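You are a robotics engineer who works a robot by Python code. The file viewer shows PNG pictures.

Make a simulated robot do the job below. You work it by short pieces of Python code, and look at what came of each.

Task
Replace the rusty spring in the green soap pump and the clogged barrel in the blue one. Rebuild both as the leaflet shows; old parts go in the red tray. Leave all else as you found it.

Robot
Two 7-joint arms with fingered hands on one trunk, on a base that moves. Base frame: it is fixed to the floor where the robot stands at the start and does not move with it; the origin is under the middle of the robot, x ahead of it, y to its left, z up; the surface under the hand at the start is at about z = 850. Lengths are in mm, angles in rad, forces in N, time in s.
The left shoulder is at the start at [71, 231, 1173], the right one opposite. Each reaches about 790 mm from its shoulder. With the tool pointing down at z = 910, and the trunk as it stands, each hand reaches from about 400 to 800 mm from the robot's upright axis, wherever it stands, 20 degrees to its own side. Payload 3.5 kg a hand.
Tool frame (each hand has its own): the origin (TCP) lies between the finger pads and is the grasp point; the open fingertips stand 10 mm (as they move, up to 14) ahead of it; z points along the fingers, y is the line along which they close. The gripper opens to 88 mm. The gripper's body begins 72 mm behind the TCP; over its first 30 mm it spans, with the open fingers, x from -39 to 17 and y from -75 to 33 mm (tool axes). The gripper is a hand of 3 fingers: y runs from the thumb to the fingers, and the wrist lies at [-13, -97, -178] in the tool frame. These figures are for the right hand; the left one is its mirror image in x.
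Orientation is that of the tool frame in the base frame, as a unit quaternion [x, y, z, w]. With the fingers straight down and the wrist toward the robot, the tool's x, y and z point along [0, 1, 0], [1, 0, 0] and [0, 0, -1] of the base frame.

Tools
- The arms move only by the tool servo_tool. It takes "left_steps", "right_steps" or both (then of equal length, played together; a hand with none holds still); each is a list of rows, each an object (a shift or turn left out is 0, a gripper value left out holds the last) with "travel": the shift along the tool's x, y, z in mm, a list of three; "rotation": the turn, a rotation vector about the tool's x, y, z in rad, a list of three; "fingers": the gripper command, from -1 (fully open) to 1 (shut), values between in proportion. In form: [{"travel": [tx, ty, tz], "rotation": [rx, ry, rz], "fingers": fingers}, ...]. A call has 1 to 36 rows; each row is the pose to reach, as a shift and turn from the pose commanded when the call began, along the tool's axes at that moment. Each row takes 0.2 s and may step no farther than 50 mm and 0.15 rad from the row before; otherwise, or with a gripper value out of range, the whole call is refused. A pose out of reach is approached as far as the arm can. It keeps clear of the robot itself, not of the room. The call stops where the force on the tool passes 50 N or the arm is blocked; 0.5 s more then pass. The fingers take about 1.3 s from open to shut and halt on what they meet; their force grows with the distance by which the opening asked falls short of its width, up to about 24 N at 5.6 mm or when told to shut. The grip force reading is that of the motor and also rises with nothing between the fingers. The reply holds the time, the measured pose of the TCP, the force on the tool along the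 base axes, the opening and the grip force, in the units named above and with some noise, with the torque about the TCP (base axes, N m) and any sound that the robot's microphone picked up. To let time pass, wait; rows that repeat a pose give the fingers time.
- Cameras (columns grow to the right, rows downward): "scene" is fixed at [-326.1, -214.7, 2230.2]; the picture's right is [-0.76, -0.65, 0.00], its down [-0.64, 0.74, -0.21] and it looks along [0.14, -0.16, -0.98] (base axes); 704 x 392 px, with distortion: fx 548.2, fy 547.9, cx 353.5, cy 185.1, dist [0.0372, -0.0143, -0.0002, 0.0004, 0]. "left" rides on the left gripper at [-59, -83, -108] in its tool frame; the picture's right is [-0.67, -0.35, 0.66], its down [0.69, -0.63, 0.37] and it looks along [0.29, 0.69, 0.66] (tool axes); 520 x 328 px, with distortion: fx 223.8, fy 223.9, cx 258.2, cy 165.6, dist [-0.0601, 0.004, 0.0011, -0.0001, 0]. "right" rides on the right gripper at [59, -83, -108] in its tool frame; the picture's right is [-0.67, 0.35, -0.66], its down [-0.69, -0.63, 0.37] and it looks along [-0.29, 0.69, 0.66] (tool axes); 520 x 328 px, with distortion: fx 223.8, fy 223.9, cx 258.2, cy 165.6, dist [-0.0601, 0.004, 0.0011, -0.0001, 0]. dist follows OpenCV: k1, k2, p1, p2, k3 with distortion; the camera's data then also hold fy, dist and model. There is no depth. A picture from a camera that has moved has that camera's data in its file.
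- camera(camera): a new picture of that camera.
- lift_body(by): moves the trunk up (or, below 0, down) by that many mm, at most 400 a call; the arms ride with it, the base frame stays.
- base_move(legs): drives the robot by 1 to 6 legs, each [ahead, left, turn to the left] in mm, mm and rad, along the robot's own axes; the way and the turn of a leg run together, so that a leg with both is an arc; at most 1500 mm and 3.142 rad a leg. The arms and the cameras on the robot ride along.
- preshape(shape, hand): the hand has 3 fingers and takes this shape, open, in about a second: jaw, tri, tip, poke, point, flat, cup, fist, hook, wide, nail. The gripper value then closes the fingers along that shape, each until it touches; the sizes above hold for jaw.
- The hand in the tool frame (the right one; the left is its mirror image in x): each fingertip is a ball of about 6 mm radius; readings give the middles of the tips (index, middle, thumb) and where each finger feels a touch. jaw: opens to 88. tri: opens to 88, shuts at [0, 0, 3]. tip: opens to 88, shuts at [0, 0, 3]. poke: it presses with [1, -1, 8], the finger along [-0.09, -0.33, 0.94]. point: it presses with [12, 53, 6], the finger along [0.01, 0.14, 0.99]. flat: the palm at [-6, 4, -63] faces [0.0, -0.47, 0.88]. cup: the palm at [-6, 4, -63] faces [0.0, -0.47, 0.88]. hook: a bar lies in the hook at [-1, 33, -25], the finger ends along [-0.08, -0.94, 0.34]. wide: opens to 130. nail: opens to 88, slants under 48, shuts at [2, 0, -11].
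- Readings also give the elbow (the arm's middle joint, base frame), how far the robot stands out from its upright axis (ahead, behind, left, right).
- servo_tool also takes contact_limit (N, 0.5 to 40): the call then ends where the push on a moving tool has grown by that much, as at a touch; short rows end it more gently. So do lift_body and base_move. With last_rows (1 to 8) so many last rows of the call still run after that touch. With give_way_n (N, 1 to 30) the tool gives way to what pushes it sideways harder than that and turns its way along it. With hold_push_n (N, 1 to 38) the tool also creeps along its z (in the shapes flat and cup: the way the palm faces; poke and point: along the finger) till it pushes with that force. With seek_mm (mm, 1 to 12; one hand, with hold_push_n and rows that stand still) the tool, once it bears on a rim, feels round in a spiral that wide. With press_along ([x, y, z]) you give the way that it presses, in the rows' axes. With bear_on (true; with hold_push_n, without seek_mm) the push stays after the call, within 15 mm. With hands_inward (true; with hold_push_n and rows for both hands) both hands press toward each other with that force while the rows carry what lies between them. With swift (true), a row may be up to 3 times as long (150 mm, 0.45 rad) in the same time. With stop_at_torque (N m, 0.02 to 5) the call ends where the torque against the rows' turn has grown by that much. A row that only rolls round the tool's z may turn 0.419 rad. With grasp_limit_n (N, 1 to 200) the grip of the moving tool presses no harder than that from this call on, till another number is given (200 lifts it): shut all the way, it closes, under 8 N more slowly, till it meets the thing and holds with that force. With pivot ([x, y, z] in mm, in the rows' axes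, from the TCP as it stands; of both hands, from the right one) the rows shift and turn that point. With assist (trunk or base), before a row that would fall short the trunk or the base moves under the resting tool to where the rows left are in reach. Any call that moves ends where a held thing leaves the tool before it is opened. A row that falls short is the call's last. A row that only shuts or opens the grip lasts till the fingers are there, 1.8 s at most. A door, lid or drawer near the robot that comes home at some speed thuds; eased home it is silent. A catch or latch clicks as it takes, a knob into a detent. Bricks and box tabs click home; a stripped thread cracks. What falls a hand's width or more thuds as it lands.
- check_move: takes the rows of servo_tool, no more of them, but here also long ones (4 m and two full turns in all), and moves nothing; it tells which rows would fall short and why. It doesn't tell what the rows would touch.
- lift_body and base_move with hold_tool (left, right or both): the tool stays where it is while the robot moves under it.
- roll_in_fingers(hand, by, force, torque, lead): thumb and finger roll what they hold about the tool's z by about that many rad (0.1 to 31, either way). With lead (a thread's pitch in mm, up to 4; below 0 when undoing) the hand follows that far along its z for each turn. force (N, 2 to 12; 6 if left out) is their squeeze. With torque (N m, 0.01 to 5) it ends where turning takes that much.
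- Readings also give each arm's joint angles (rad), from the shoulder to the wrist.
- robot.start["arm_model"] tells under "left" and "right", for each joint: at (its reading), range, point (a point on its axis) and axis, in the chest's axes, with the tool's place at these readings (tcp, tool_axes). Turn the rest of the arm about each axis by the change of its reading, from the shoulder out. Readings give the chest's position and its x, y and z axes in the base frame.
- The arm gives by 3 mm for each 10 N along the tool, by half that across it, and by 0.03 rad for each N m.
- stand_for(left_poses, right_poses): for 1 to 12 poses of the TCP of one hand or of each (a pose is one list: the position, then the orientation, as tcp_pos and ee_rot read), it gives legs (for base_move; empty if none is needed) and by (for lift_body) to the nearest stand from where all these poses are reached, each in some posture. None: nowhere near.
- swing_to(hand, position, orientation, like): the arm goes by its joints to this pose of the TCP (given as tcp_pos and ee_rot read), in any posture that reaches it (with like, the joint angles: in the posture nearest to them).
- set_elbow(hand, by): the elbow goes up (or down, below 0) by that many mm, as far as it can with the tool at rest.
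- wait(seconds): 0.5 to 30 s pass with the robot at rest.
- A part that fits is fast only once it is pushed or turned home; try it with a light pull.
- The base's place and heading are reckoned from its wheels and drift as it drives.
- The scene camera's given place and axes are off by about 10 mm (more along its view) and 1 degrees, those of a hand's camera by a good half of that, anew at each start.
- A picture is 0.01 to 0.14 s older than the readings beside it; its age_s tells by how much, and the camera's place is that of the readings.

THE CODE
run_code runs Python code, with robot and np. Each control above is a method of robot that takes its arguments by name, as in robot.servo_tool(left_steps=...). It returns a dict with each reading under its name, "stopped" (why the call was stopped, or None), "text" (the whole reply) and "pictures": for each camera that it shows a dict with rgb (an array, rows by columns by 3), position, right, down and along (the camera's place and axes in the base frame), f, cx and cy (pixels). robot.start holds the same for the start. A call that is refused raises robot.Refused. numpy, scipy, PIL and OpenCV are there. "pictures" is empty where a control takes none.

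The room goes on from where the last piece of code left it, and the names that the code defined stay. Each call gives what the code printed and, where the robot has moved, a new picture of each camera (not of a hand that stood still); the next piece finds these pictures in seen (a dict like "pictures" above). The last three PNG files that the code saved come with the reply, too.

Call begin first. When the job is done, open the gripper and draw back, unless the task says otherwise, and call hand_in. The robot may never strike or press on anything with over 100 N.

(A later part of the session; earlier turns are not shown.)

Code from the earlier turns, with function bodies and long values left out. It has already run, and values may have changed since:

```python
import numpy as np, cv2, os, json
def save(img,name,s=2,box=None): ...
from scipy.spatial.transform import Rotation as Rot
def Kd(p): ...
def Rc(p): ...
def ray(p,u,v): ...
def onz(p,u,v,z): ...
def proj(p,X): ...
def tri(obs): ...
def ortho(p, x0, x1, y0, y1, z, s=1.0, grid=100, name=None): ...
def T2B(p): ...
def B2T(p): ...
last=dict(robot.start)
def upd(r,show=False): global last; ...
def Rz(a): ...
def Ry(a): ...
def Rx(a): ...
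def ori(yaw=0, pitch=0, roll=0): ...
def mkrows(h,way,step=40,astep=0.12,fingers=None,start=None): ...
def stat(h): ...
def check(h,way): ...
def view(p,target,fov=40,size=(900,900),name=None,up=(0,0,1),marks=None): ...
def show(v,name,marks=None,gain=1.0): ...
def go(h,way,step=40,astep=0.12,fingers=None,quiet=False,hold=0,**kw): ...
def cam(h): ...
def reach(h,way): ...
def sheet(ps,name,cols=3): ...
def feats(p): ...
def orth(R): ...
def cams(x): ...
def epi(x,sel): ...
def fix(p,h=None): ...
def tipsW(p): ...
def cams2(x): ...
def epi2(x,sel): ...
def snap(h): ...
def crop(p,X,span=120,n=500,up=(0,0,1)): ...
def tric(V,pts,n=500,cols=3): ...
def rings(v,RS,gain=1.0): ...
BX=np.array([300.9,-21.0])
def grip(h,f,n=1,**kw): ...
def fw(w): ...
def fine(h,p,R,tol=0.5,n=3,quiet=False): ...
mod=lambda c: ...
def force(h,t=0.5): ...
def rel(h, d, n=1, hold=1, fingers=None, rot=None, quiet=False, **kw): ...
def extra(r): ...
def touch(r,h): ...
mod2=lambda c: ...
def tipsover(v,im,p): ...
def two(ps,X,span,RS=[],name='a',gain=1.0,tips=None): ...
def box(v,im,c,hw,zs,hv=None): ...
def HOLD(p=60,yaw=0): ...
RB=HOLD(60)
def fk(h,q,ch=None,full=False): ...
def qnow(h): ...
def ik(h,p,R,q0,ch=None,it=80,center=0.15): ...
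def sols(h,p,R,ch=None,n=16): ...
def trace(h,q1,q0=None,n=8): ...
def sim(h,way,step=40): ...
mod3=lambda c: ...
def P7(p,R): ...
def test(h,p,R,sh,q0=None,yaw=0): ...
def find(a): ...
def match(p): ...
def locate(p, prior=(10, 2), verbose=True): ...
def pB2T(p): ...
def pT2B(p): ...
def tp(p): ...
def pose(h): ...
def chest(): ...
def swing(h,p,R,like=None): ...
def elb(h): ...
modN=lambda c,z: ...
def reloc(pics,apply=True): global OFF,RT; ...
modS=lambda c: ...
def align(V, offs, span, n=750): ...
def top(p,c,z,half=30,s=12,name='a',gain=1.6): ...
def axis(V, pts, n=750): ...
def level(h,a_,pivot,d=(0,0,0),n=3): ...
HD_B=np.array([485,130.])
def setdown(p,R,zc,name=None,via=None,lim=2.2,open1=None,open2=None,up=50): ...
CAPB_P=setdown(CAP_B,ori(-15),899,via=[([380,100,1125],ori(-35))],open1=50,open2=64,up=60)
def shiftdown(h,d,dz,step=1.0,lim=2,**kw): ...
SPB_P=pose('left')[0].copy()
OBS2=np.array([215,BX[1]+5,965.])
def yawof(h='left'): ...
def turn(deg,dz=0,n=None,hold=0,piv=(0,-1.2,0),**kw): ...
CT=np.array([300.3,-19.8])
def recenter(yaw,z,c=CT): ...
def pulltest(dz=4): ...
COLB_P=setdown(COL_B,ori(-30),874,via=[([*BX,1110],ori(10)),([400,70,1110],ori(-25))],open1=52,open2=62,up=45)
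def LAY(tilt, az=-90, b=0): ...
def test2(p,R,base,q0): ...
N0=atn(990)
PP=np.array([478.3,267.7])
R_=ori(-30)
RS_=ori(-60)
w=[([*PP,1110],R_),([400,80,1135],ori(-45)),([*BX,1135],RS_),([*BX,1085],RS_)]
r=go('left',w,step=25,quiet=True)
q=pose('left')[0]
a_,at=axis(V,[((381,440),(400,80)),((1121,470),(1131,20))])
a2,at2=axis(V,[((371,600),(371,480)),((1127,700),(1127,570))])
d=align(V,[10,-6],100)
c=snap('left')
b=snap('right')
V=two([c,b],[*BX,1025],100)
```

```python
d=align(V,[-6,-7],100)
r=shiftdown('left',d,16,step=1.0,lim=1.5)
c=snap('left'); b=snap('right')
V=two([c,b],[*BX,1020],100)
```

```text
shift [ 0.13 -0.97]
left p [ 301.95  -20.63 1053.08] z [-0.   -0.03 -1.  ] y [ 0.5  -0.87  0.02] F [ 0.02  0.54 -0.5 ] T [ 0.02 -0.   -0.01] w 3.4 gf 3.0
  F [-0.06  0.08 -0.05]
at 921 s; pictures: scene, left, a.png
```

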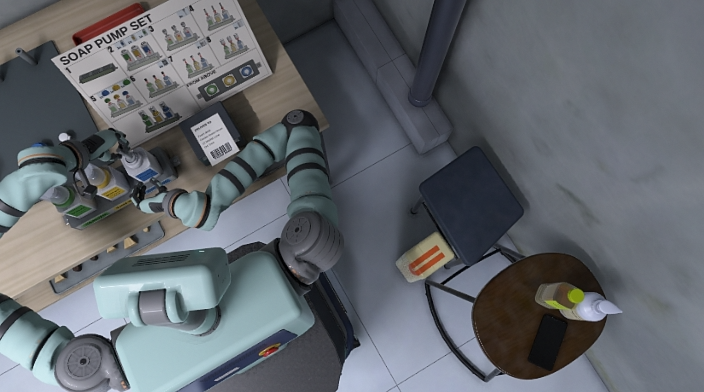

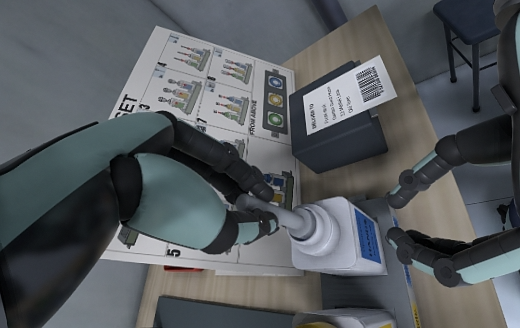

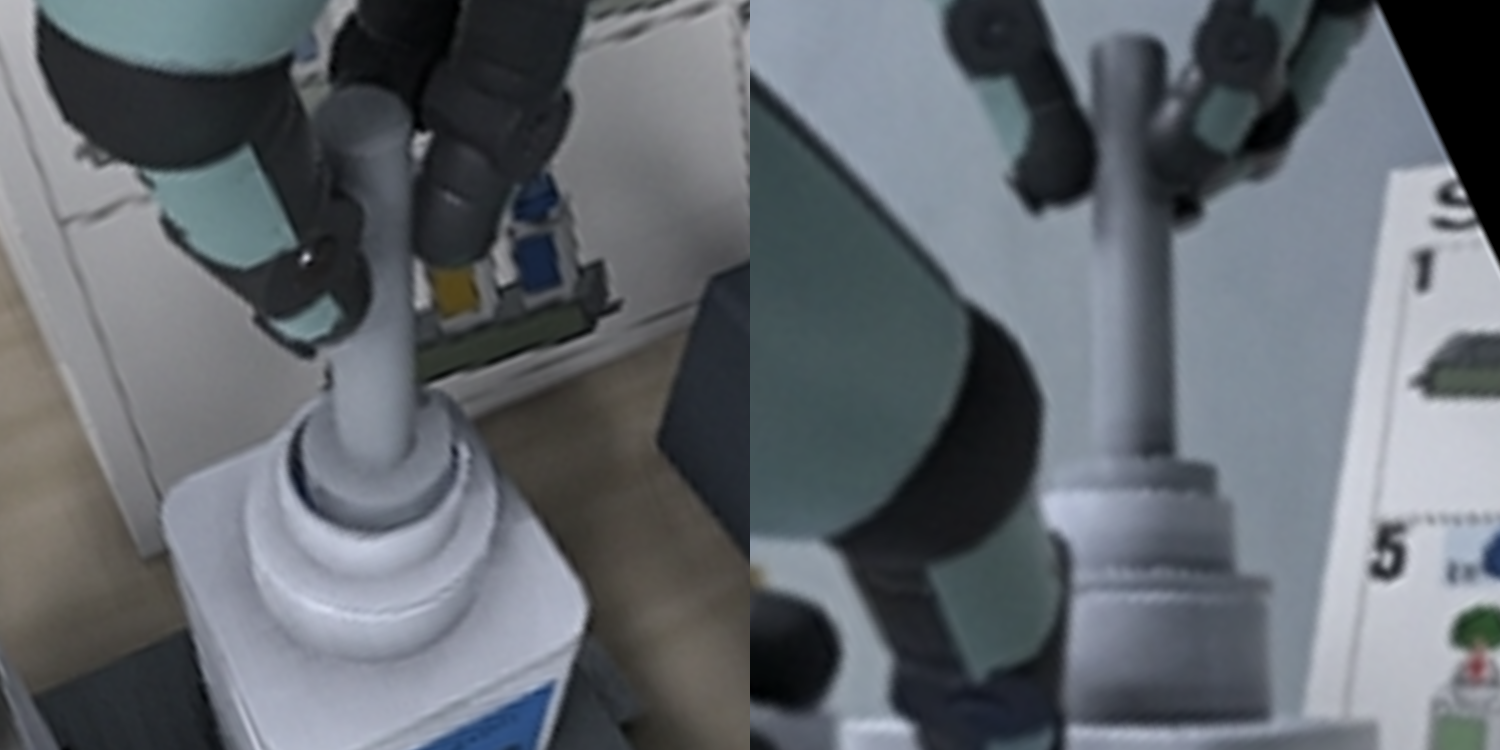

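```python
r=shiftdown('left',(-0.5,-0.3),28,step=1.0,lim=1.8)
c=snap('left'); b=snap('right')
V=two([c,b],[*BX,1020],100)
```

```text
STOPPED: stopped in row 23 (left hand): the force on the tool changed by as much as was asked; the commanded pose now lies on the row's line, as far along as the tool got
left p [ 299.95  -19.74 1030.68] z [-0.   -0.03 -1.  ] y [ 0.5  -0.87  0.02] F [ 0.54 -0.02  0.9 ] T [-0.03 -0.02  0.02] w 2.4 gf 4.0
  F [-0.01 -0.25  1.37]
at 927 s; pictures: scene, left, a.png
```

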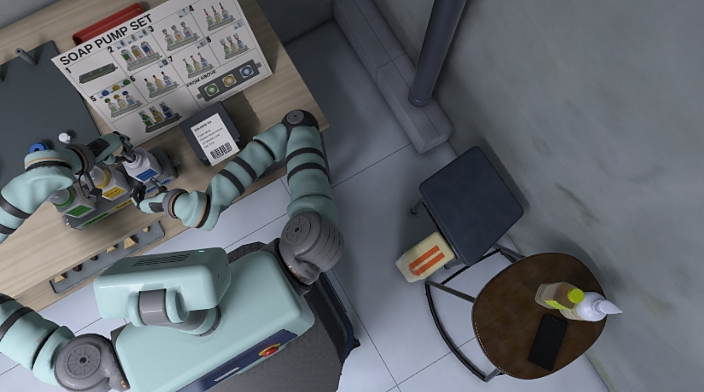

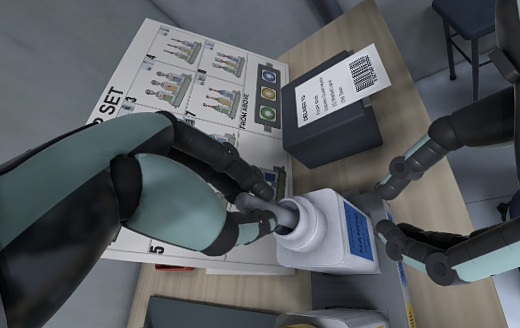

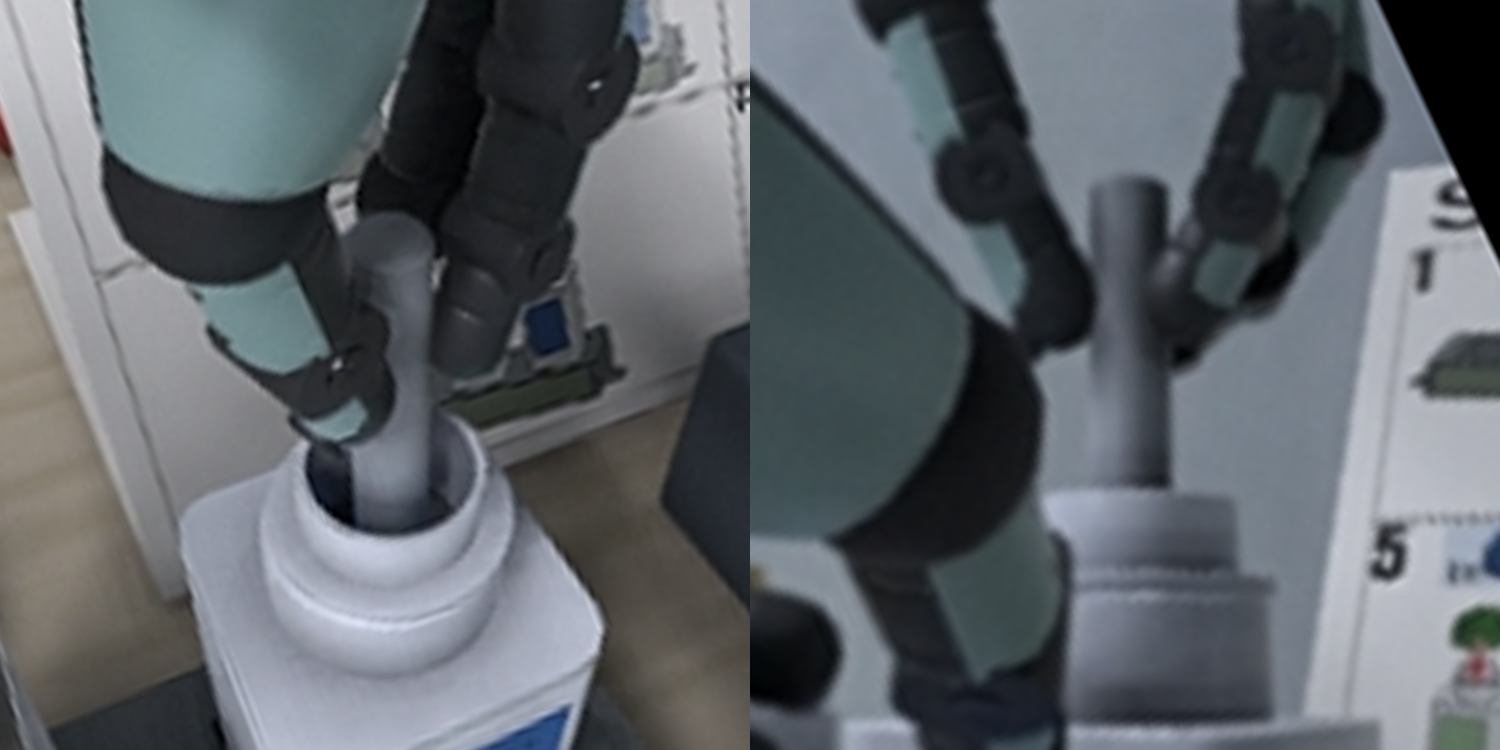

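```python
grip('left',fw(20)); grip('left',fw(36))
rel('left',[0,0,65],n=6)
go('left',([300.5,-20.5,1100],ori(-45)),quiet=True)
c=snap('left'); b=snap('right')
V=two([c,b],[*BX,1015],100)
print(COLB_P, SPB_P, HD_B, CAPB_P, CT)
```

```text
left grip 0.55 w 18.8 gf 0.0 tips [[-8.1, 16.1, 4.2], [7.0, 16.3, 4.0], [-0.5, -16.4, 2.2]] F [-0.22  0.03 -1.  ]
left grip 0.18 w 34.6 gf 0.1 tips [[-8.4, 23.5, 4.5], [7.5, 24.0, 4.2], [-0.3, -23.8, 2.0]] F [ 0.19 -0.25 -0.5 ]
left p [ 298.97  -22.41 1097.08] z [-0.   -0.03 -1.  ] y [ 0.5  -0.87  0.02] F [0.6 0.1 1.1] T [ 0.01  0.01 -0.01] w 35.0 gf 0.1
[484.09 201.45 873.88] [416.22 243.86 874.48] [485. 130.] [483.22 341.07 899.18] [300.3 -19.8]
at 933 s; pictures: scene, left, a.png
```

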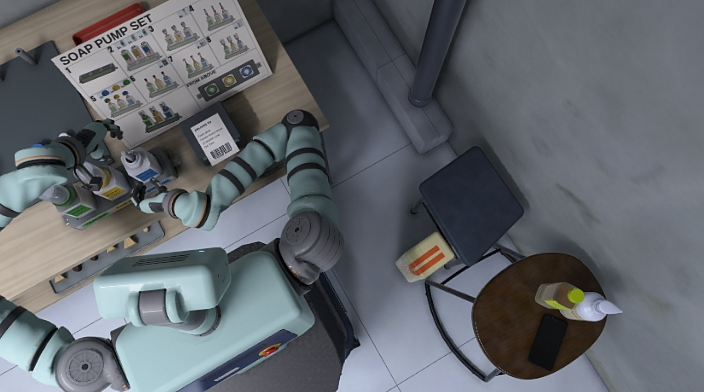

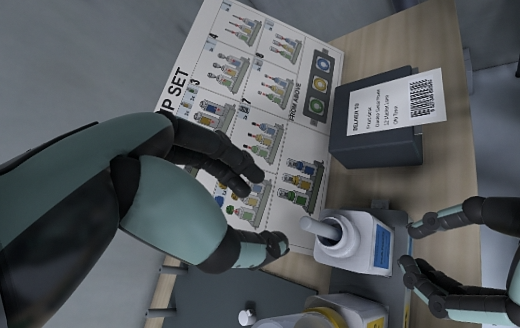

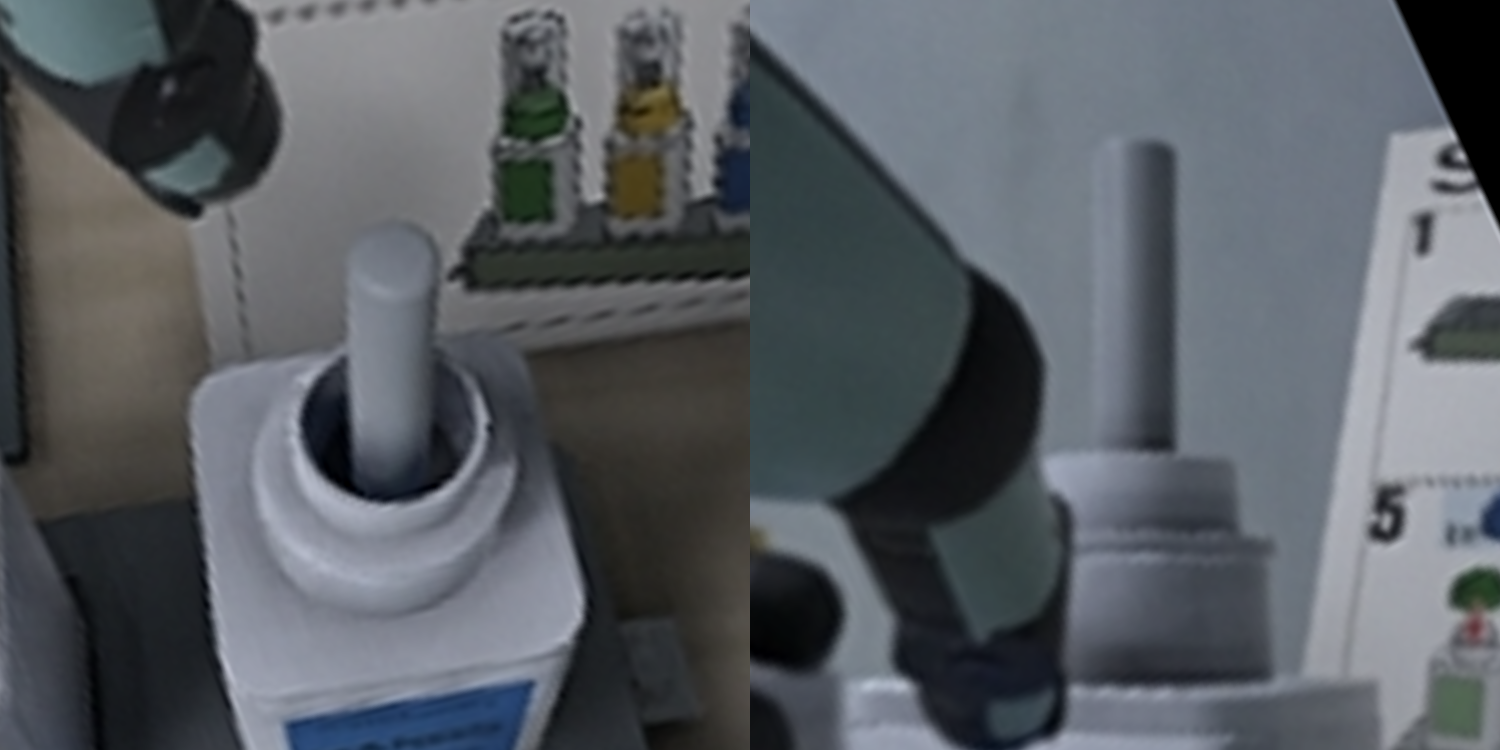

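```python
a_,atS=axis(V,[((391,470),(392,260)),((1135,440),(1135,150))]); print(atS(1046),atS(1003))
RC=ori(-30)
w=[([400,70,1110],ori(-40)),([484,201.4,1080],RC),([484,201.4,930],RC)]
print(reach('left',w))
go('left',w,step=35,fingers=fw(62),quiet=True)
fine('left',np.array([484.1,201.4,915]),RC)
c=snap('left')
top(c,(484,201),888,half=40,s=9)
```

```text
axis [ 1.31  0.5  99.99] tilt 0.8 deg
[ 300.09  -22.86 1046.  ] [ 299.53  -23.08 1003.  ]
True
left p [484.15 203.55 933.08] z [ 0. -0. -1.] y [ 0.87 -0.5   0.  ] F [0.31 0.32 1.2 ] T [0.01 0.   0.01] w 62.2 gf 0.1
   err 3.8 mm 0.1 deg
left p [484.76 203.02 915.68] z [ 0. -0. -1.] y [ 0.87 -0.5   0.  ] F [ 0.29 -0.53  0.6 ] T [-0.02 -0.02  0.02] w 62.2 gf 0.1
at 938 s; pictures: scene, left, a.png
```

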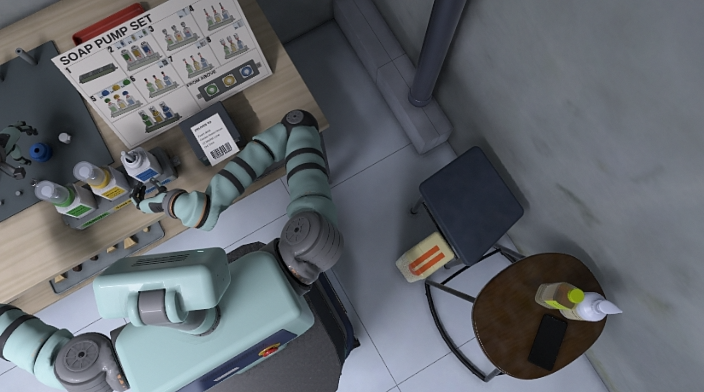

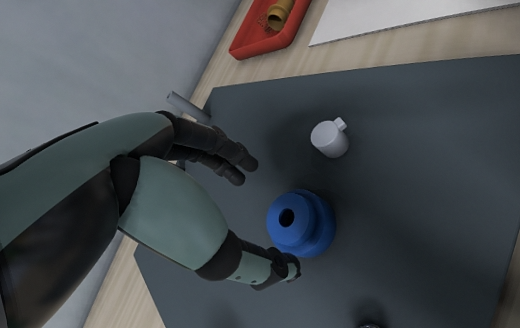

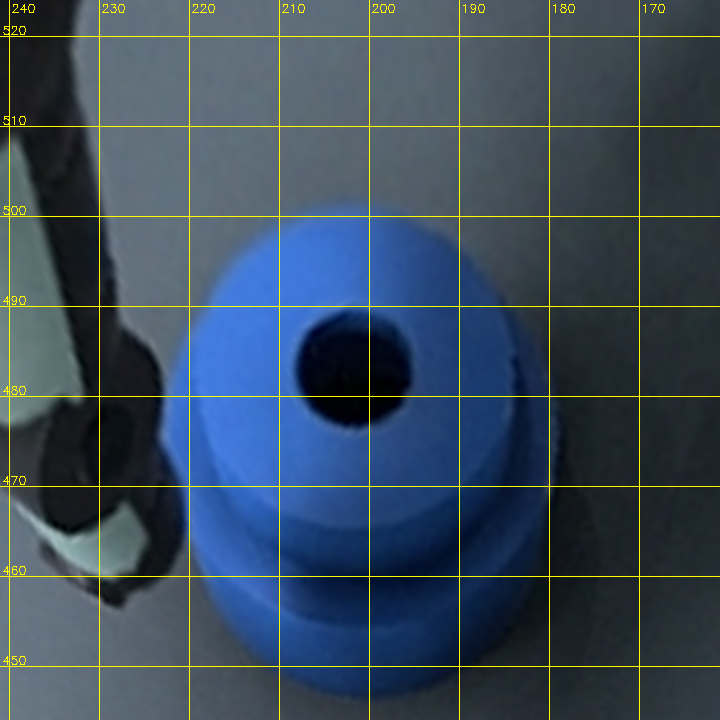

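```python
q=pose('left')[0]
rel('left',[484.0-q[0],201.5-q[1],890-q[2]],n=4,contact_limit=3)
q=pose('left')[0]
rel('left',[484.0-q[0],201.5-q[1],874-q[2]],n=4,contact_limit=3)
c=snap('left')
grip('left',1,grasp_limit_n=12)
print(touch(last,'left'))
stat('left')
c2=snap('left')
two([c,c2],[484,201.5,880],100)
```

```text
left p [485.47 201.57 889.28] z [ 0. -0. -1.] y [ 0.87 -0.5   0.  ] F [0.47 0.16 0.2 ] T [-0.01 -0.01  0.01] w 62.2 gf 0.0
left p [484.36 201.71 872.78] z [ 0. -0. -1.] y [ 0.87 -0.5   0.  ] F [-0.53 -0.29 -0.7 ] T [-0.01  0.03 -0.03] w 62.2 gf 0.0
left grip 1 w 41.3 gf 11.1 tips [[-8.2, 23.7, 3.9], [7.0, 24.1, 2.2], [0.4, -30.9, 3.1]] F [ 0.67 -0.09  0.1 ]
  touch [[-5.0, 20.3, 3.9], [6.0, 19.0, 3.0], [0.9, -26.9, 2.1]]
None
left p [484.43 201.53 872.88] z [ 0. -0. -1.] y [ 0.87 -0.5   0.  ] F [ 0.67 -0.09  0.1 ] T [ 0.03 -0.02  0.  ] w 41.3 gf 11.1
at 944 s; pictures: scene, left, a.png
```

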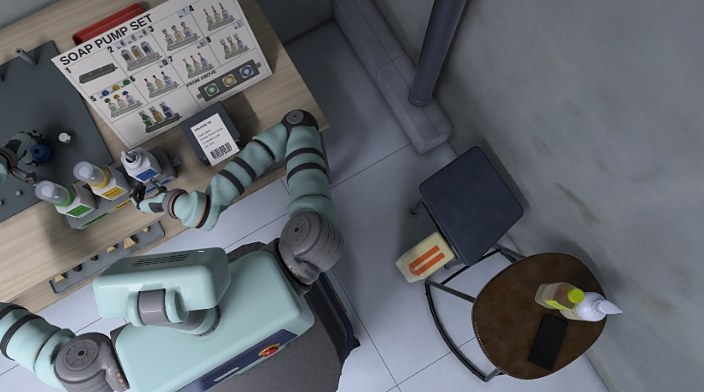

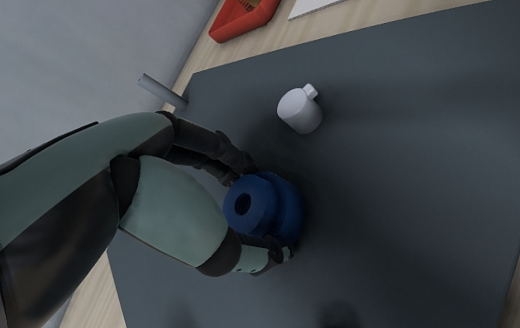

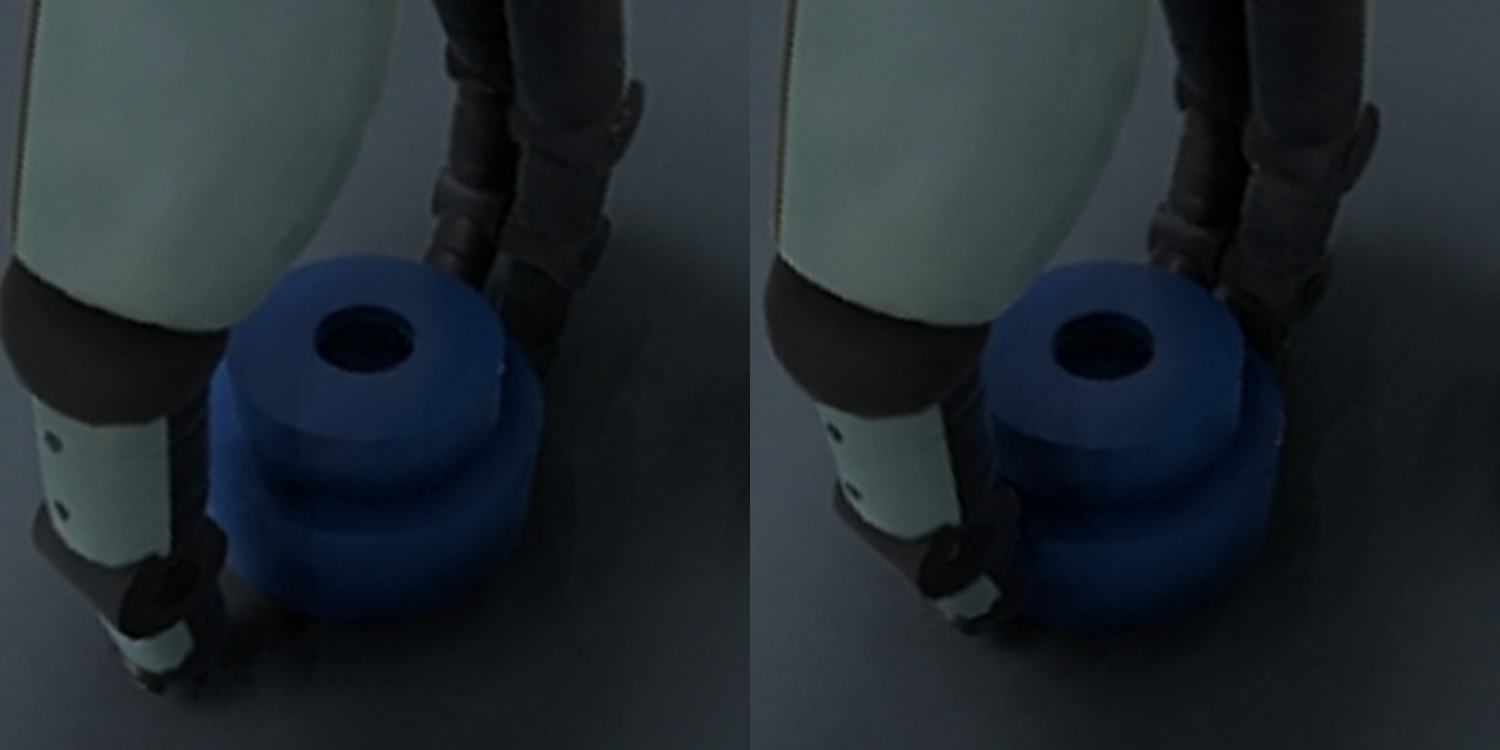

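```python
rel('left',[0,0,30],n=4,quiet=True)
print(force('left'))
RC=ori(-30)
yv=RC[:,1]
tgt=np.array([300.2,-21,0])+3.0*yv
w=[([484,201.4,1080],RC),([400,70,1115],ori(-35)),([tgt[0],tgt[1],1110],RC)]
print(reach('left',w+[([tgt[0],tgt[1],993],RC)]))
go('left',w,step=35,quiet=True)
go('left',([tgt[0],tgt[1],1072],RC),step=12,hold=1)
c=snap('left'); b=snap('right')
V=two([c,b],[*BX,1045],110)
```

```text
[ 0.1   0.25 -0.3 ]
True
left p [ 305.41  -19.31 1109.88] z [ 0.  0. -1.] y [ 0.87 -0.5   0.  ] F [ 0.57 -0.12  0.2 ] T [-0.03  0.01  0.  ] w 37.9 gf 12.1
   err 4.1 mm 0.4 deg
left p [ 299.78  -23.82 1072.88] z [ 0. -0. -1.] y [ 0.87 -0.5   0.  ] F [-0.26  0.44 -0.1 ] T [0.02 0.01 0.02] w 37.9 gf 11.8
   err 3.4 mm 0.3 deg
at 951 s; pictures: scene, left, a.png
```

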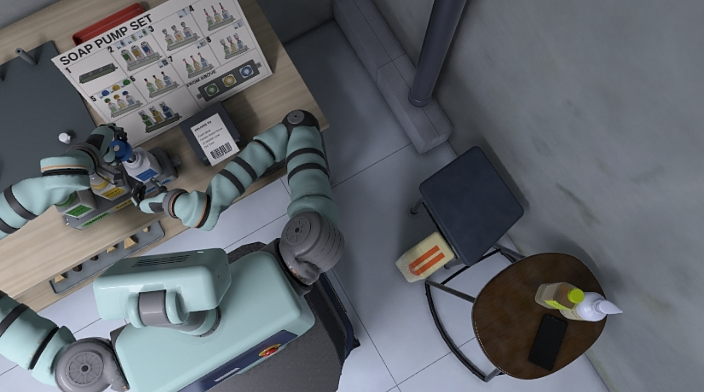

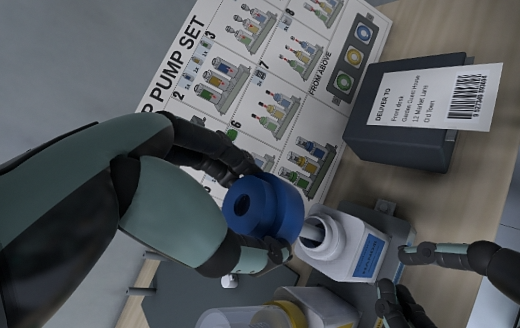

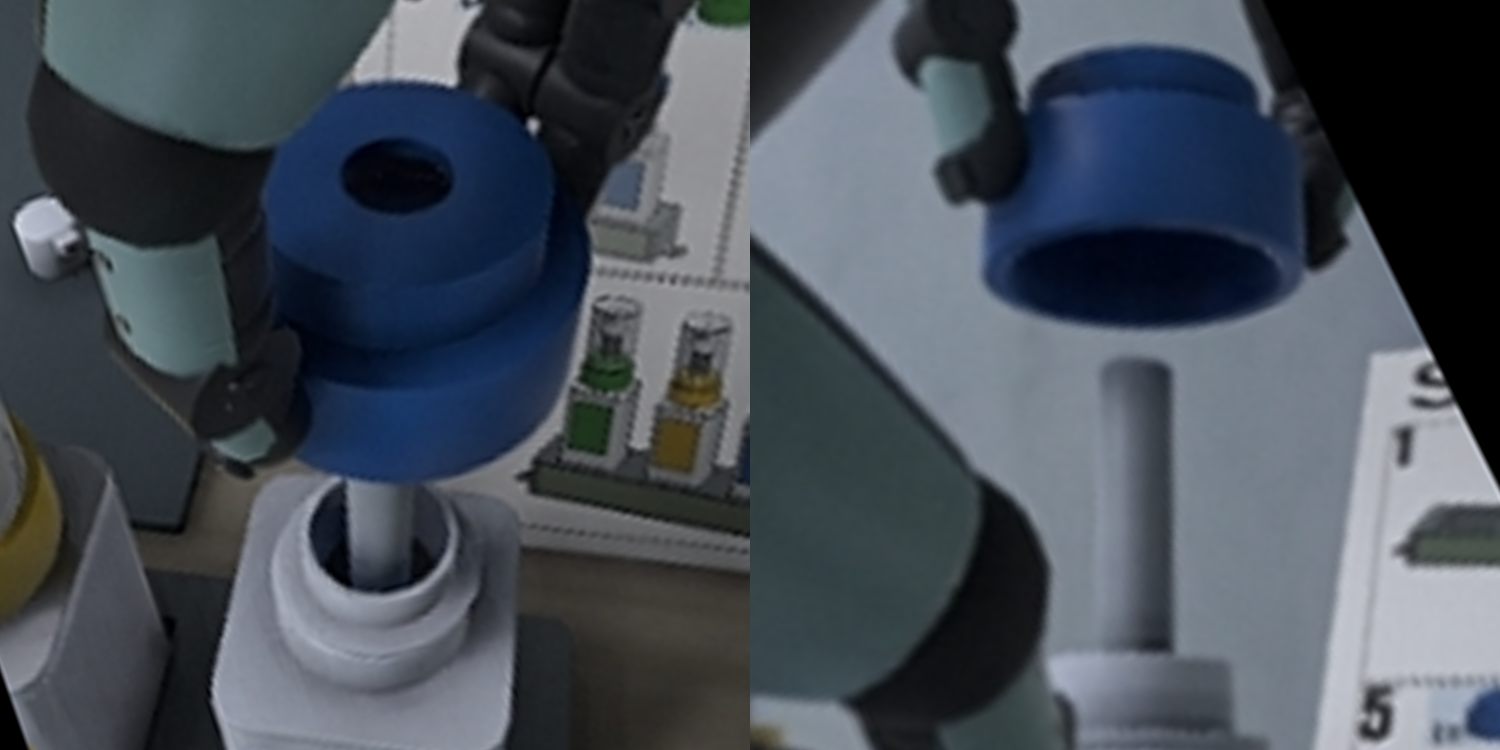

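```python
from scipy.optimize import least_squares
def circ(z,h,r,n=360):
    c0=np.array(z[:3]); R=Rot.from_rotvec([z[3]/100,z[4]/100,0]).as_matrix(); a=np.linspace(0,2*np.pi,n,endpoint=False)
    return c0+np.c_[r*np.cos(a),r*np.sin(a),np.full(n,h)]@R.T
def fitc(V,obs,z0,n=750):
    def res(z):
        out=[]
        for i,h,r,pts in obs:
            P=proj(V[i],circ(z,h,r,1440)); P=np.array(P)
            for x,y in pts:
                out.append(np.min(np.linalg.norm(P-[x-i*n,y],axis=1)))
        return np.array(out)
    s=least_squares(res,z0,diff_step=None,x_scale=1.0,jac='3-point',loss='soft_l1',f_scale=2)
    ax=Rot.from_rotvec([s.x[3]/100,s.x[4]/100,0]).apply([0,0,1])
    print('centre',s.x[:3],'axis',ax*100,'tilt %.1f'%np.degrees(np.arccos(ax[2])),'res',np.round(res(s.x),1))
    return s.x,ax
obs=[(0,29.5,6.6,[(341,176),(453,176),(397,138),(397,213)]),
     (0,29.5,18,[(405,83),(553,200),(405,290)]),
     (0,0,23.5,[(410,481),(520,437),(330,466)]),
     (1,0,23.5,[(982,270),(1303,268),(1142,327)]),
     (1,29.5,18,[(1145,45),(1060,66),(1230,66)])]
z,ax=fitc(V,obs,[298,-22,1058,0,0])
ims=[]
for v in V:
    im=np.clip(v['rgb']*1.3,0,255).astype(np.uint8)
    for h,r in[(0,23.5),(19.5,23.5),(29.5,18),(29.5,6.6)]:
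        for u,w_ in proj(v,circ(z,h,r,60)): cv2.circle(im,(int(round(u)),int(round(w_))),1,(255,0,255),-1)
    ims.append(im)
sheet(ims,'a',2)
a_,atS=axis(V,[((381,580),(381,490)),((1136,640),(1136,370))]); print(atS(1046),atS(1003))
```

```text
centre [ 298.83  -24.28 1057.65] axis [-3.16  1.01 99.94] tilt 1.9 res [ 1.3  1.6  5.5  0.3 12.2  0.3  0.6  0.4  3.1  4.1  2.8  5.   3.7  1.2  6.4  1.2]
axis [ 2.04  0.71 99.98] tilt 1.2 deg
[ 303.69  -21.5  1046.  ] [ 302.81  -21.81 1003.  ]
at 951 s; pictures: a.png
```

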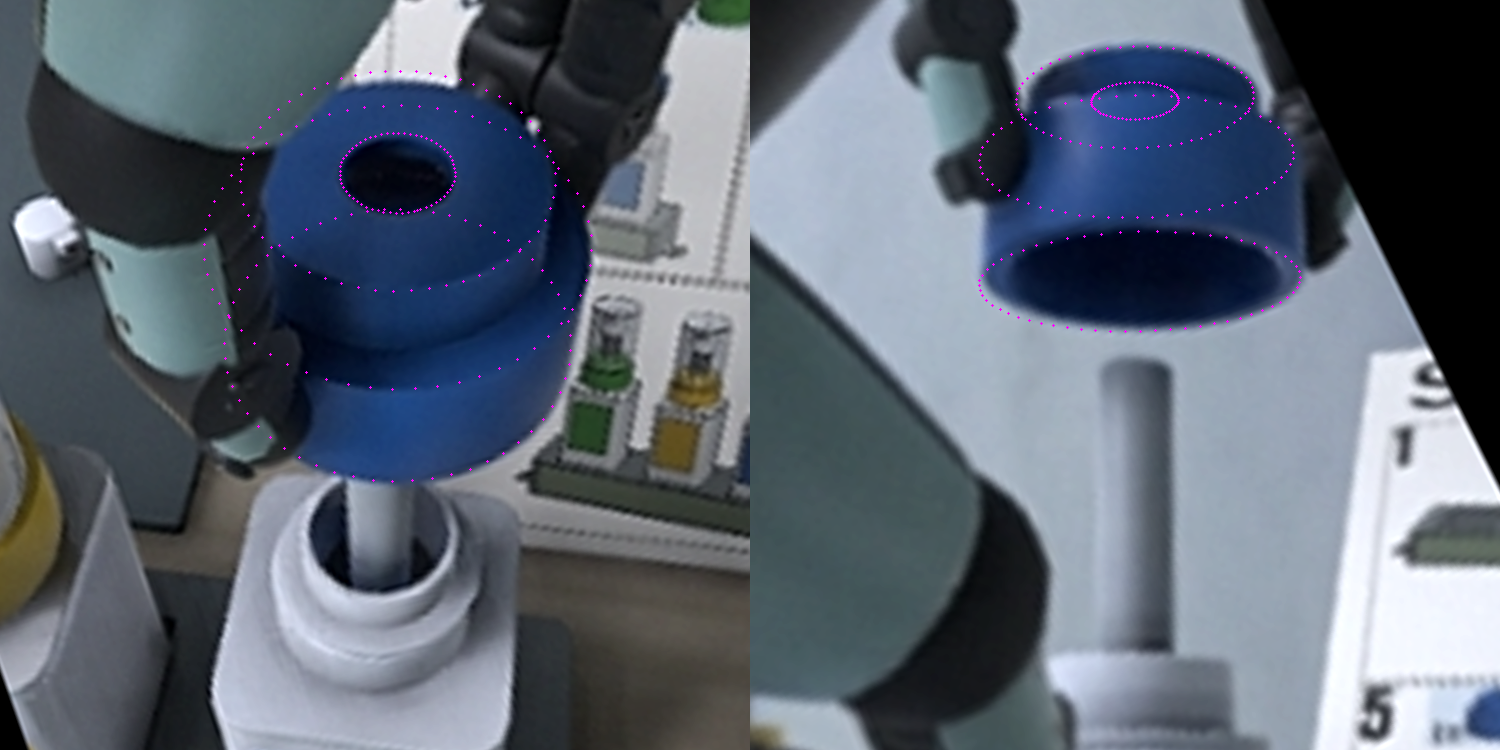

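```python
top(c,(300,-22),1003,half=25,s=14,name='a')
top(c,(300,-22),pose('left')[0][2]+14.6,half=25,s=14,name='b',gain=2.5)
print(c['position'],b['position'])
```

```text
[ 202.46  -34.8  1171.78] [ 106.19 -111.39  983.59]
at 951 s; pictures: a.png, b.png
```

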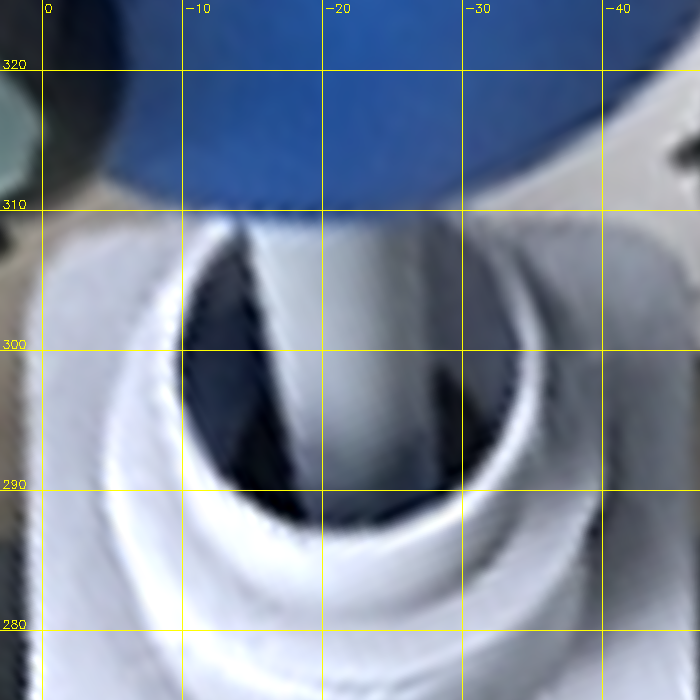

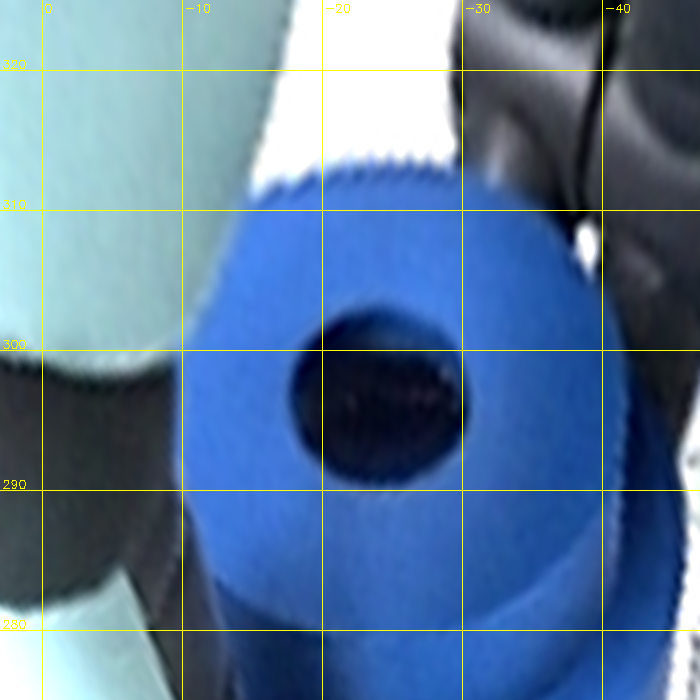

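```python
r=shiftdown('left',(2.7,2.2),33,step=1.5,lim=1.5)
c=snap('left'); b=snap('right')
V=two([c,b],[*BX,1030],110,gain=1.3)
top(c,(300,-22),pose('left')[0][2]+14.6,half=25,s=14,name='b',gain=2.5)
```

```text
left p [ 301.79  -22.59 1038.78] z [-0. -0. -1.] y [ 0.87 -0.5   0.  ] F [-0.09 -0.35 -0.4 ] T [-0.02 -0.04  0.01] w 37.3 gf 12.6
  F [0.27 0.14 0.  ]
at 958 s; pictures: scene, left, a.png, b.png
```

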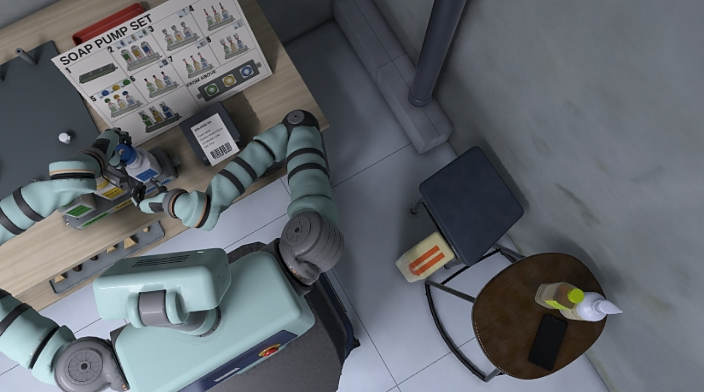

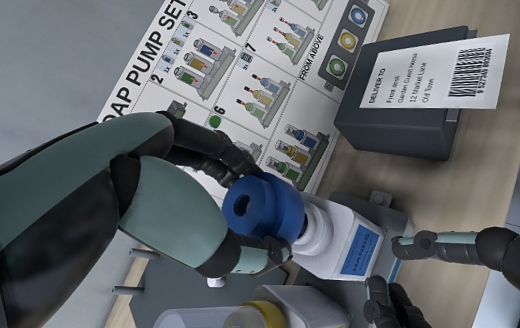

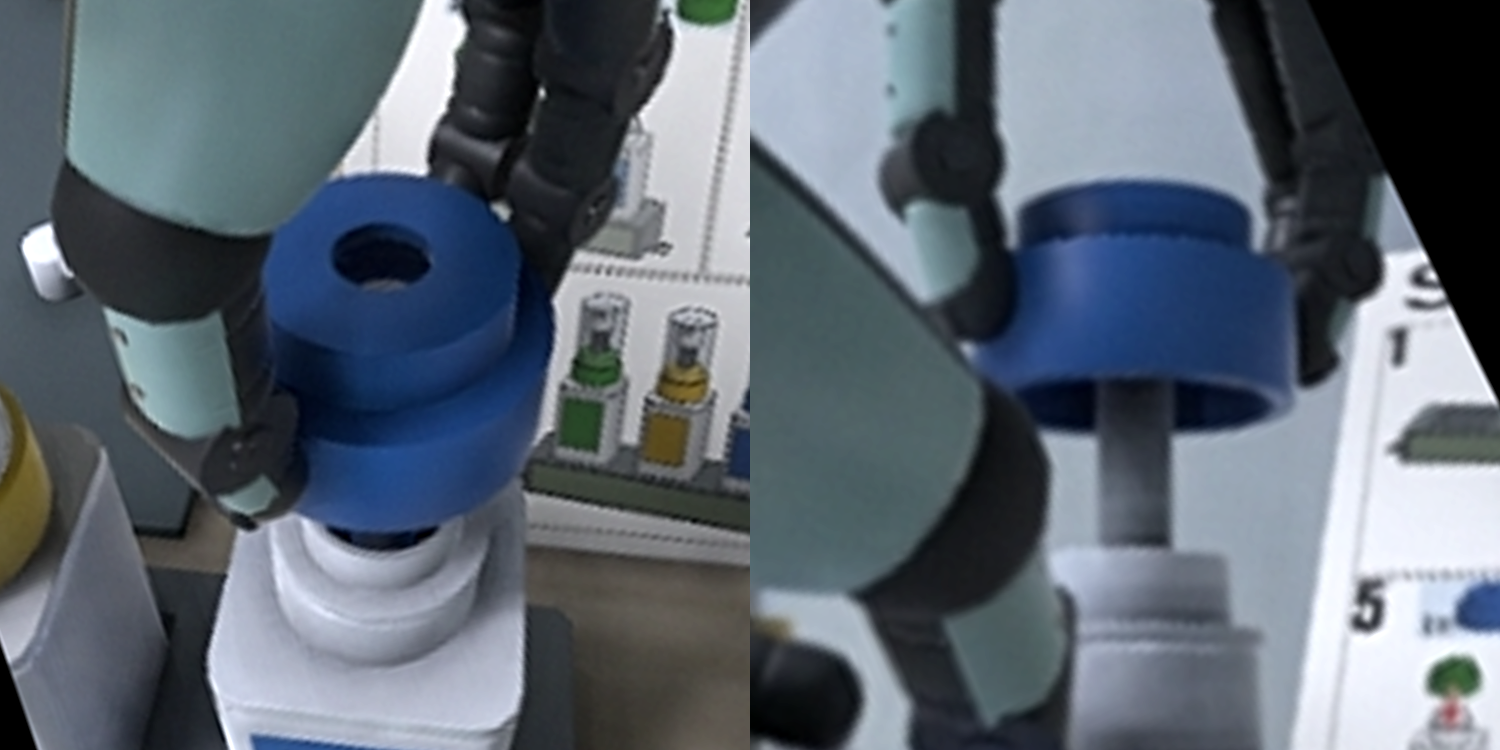

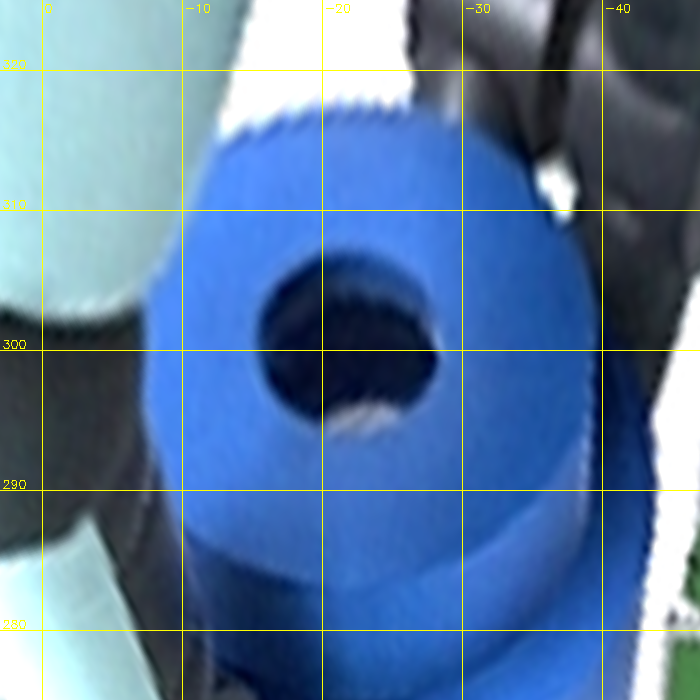

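```python
r=shiftdown('left',(-0.9,0),14,step=1.0,lim=1.5)
c=snap('left'); b=snap('right')
V=two([c,b],[*BX,1020],110,gain=1.3)
```

```text
left p [ 300.6   -21.31 1023.58] z [ 0. -0. -1.] y [ 0.87 -0.5   0.  ] F [-0.42  0.28 -0.3 ] T [ 0.02 -0.    0.  ] w 38.5 gf 11.6
  F [ 0.16  0.08 -0.4 ]
at 963 s; pictures: scene, left, a.png
```

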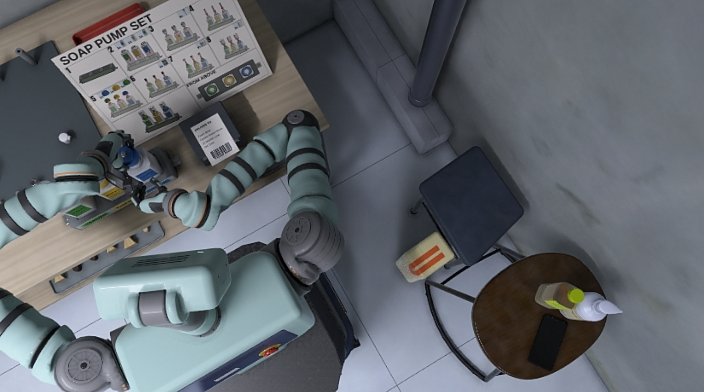

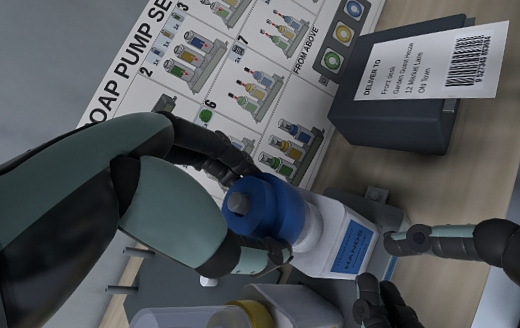

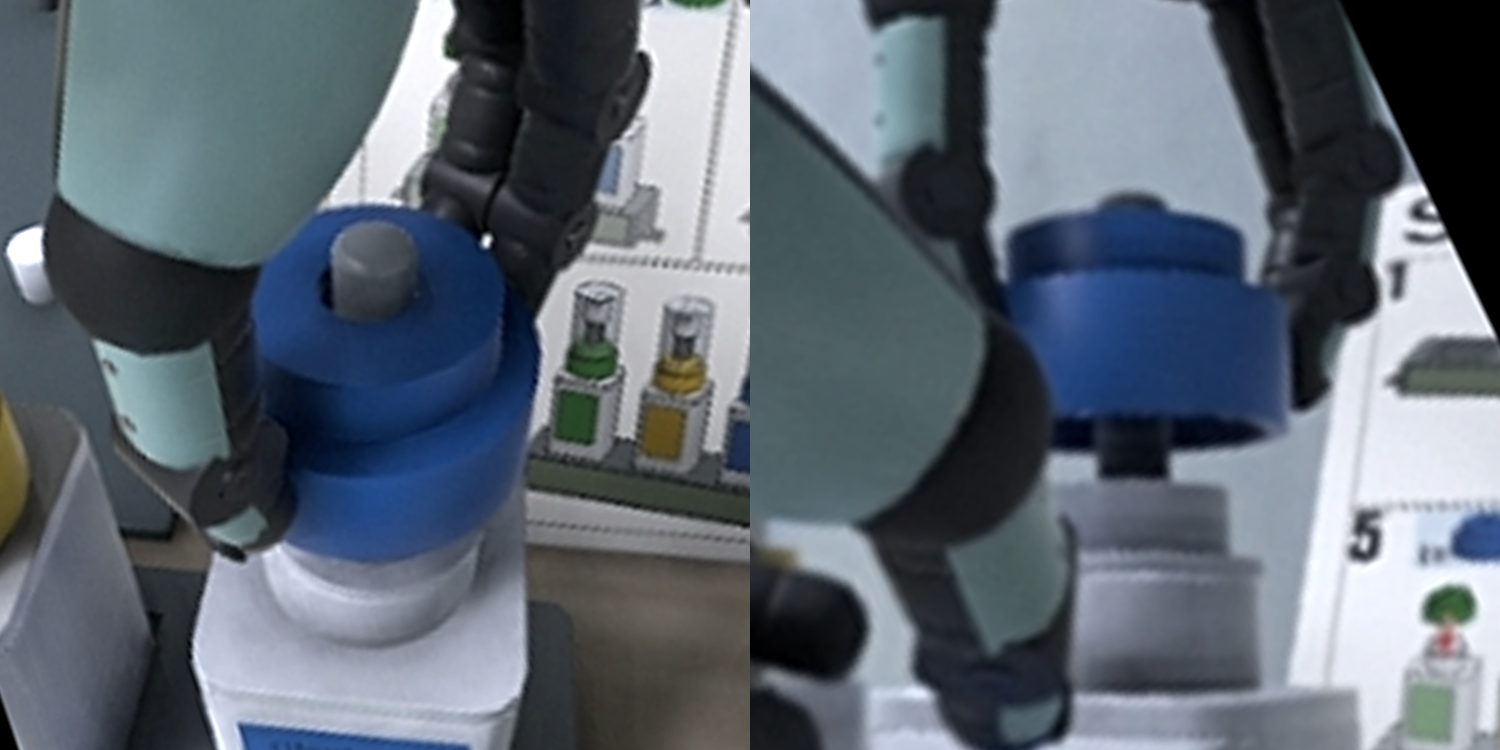

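```python
go('right',(np.array(OBS2),RB),step=10,hold=1)
r=shiftdown('left',(0.3,-0.7),26,step=1.0,lim=2.0)
c=snap('left'); b=snap('right')
V=two([c,b],[*BX,1000],110,gain=1.3)
```

```text
right p [213.99 -15.32 964.28] z [ 0.87  0.   -0.5 ] y [-0.  1. -0.] F [-0.25 -0.51 -0.2 ] T [ 0.03 -0.01 -0.01] w 14.1 gf 0.1
   err 1.4 mm 0.2 deg
STOPPED: stopped in row 27 (left hand): the force on the tool changed by as much as was asked; the commanded pose now lies on the row's line, as far along as the tool got
left p [ 300.1   -23.5  1002.68] z [ 0. -0. -1.] y [ 0.87 -0.5   0.  ] F [-0.02  1.26  2.3 ] T [ 0.   -0.03  0.  ] w 37.3 gf 11.5
  F [0.3  0.18 1.32]
at 972 s; pictures: scene, right, left, a.png
```

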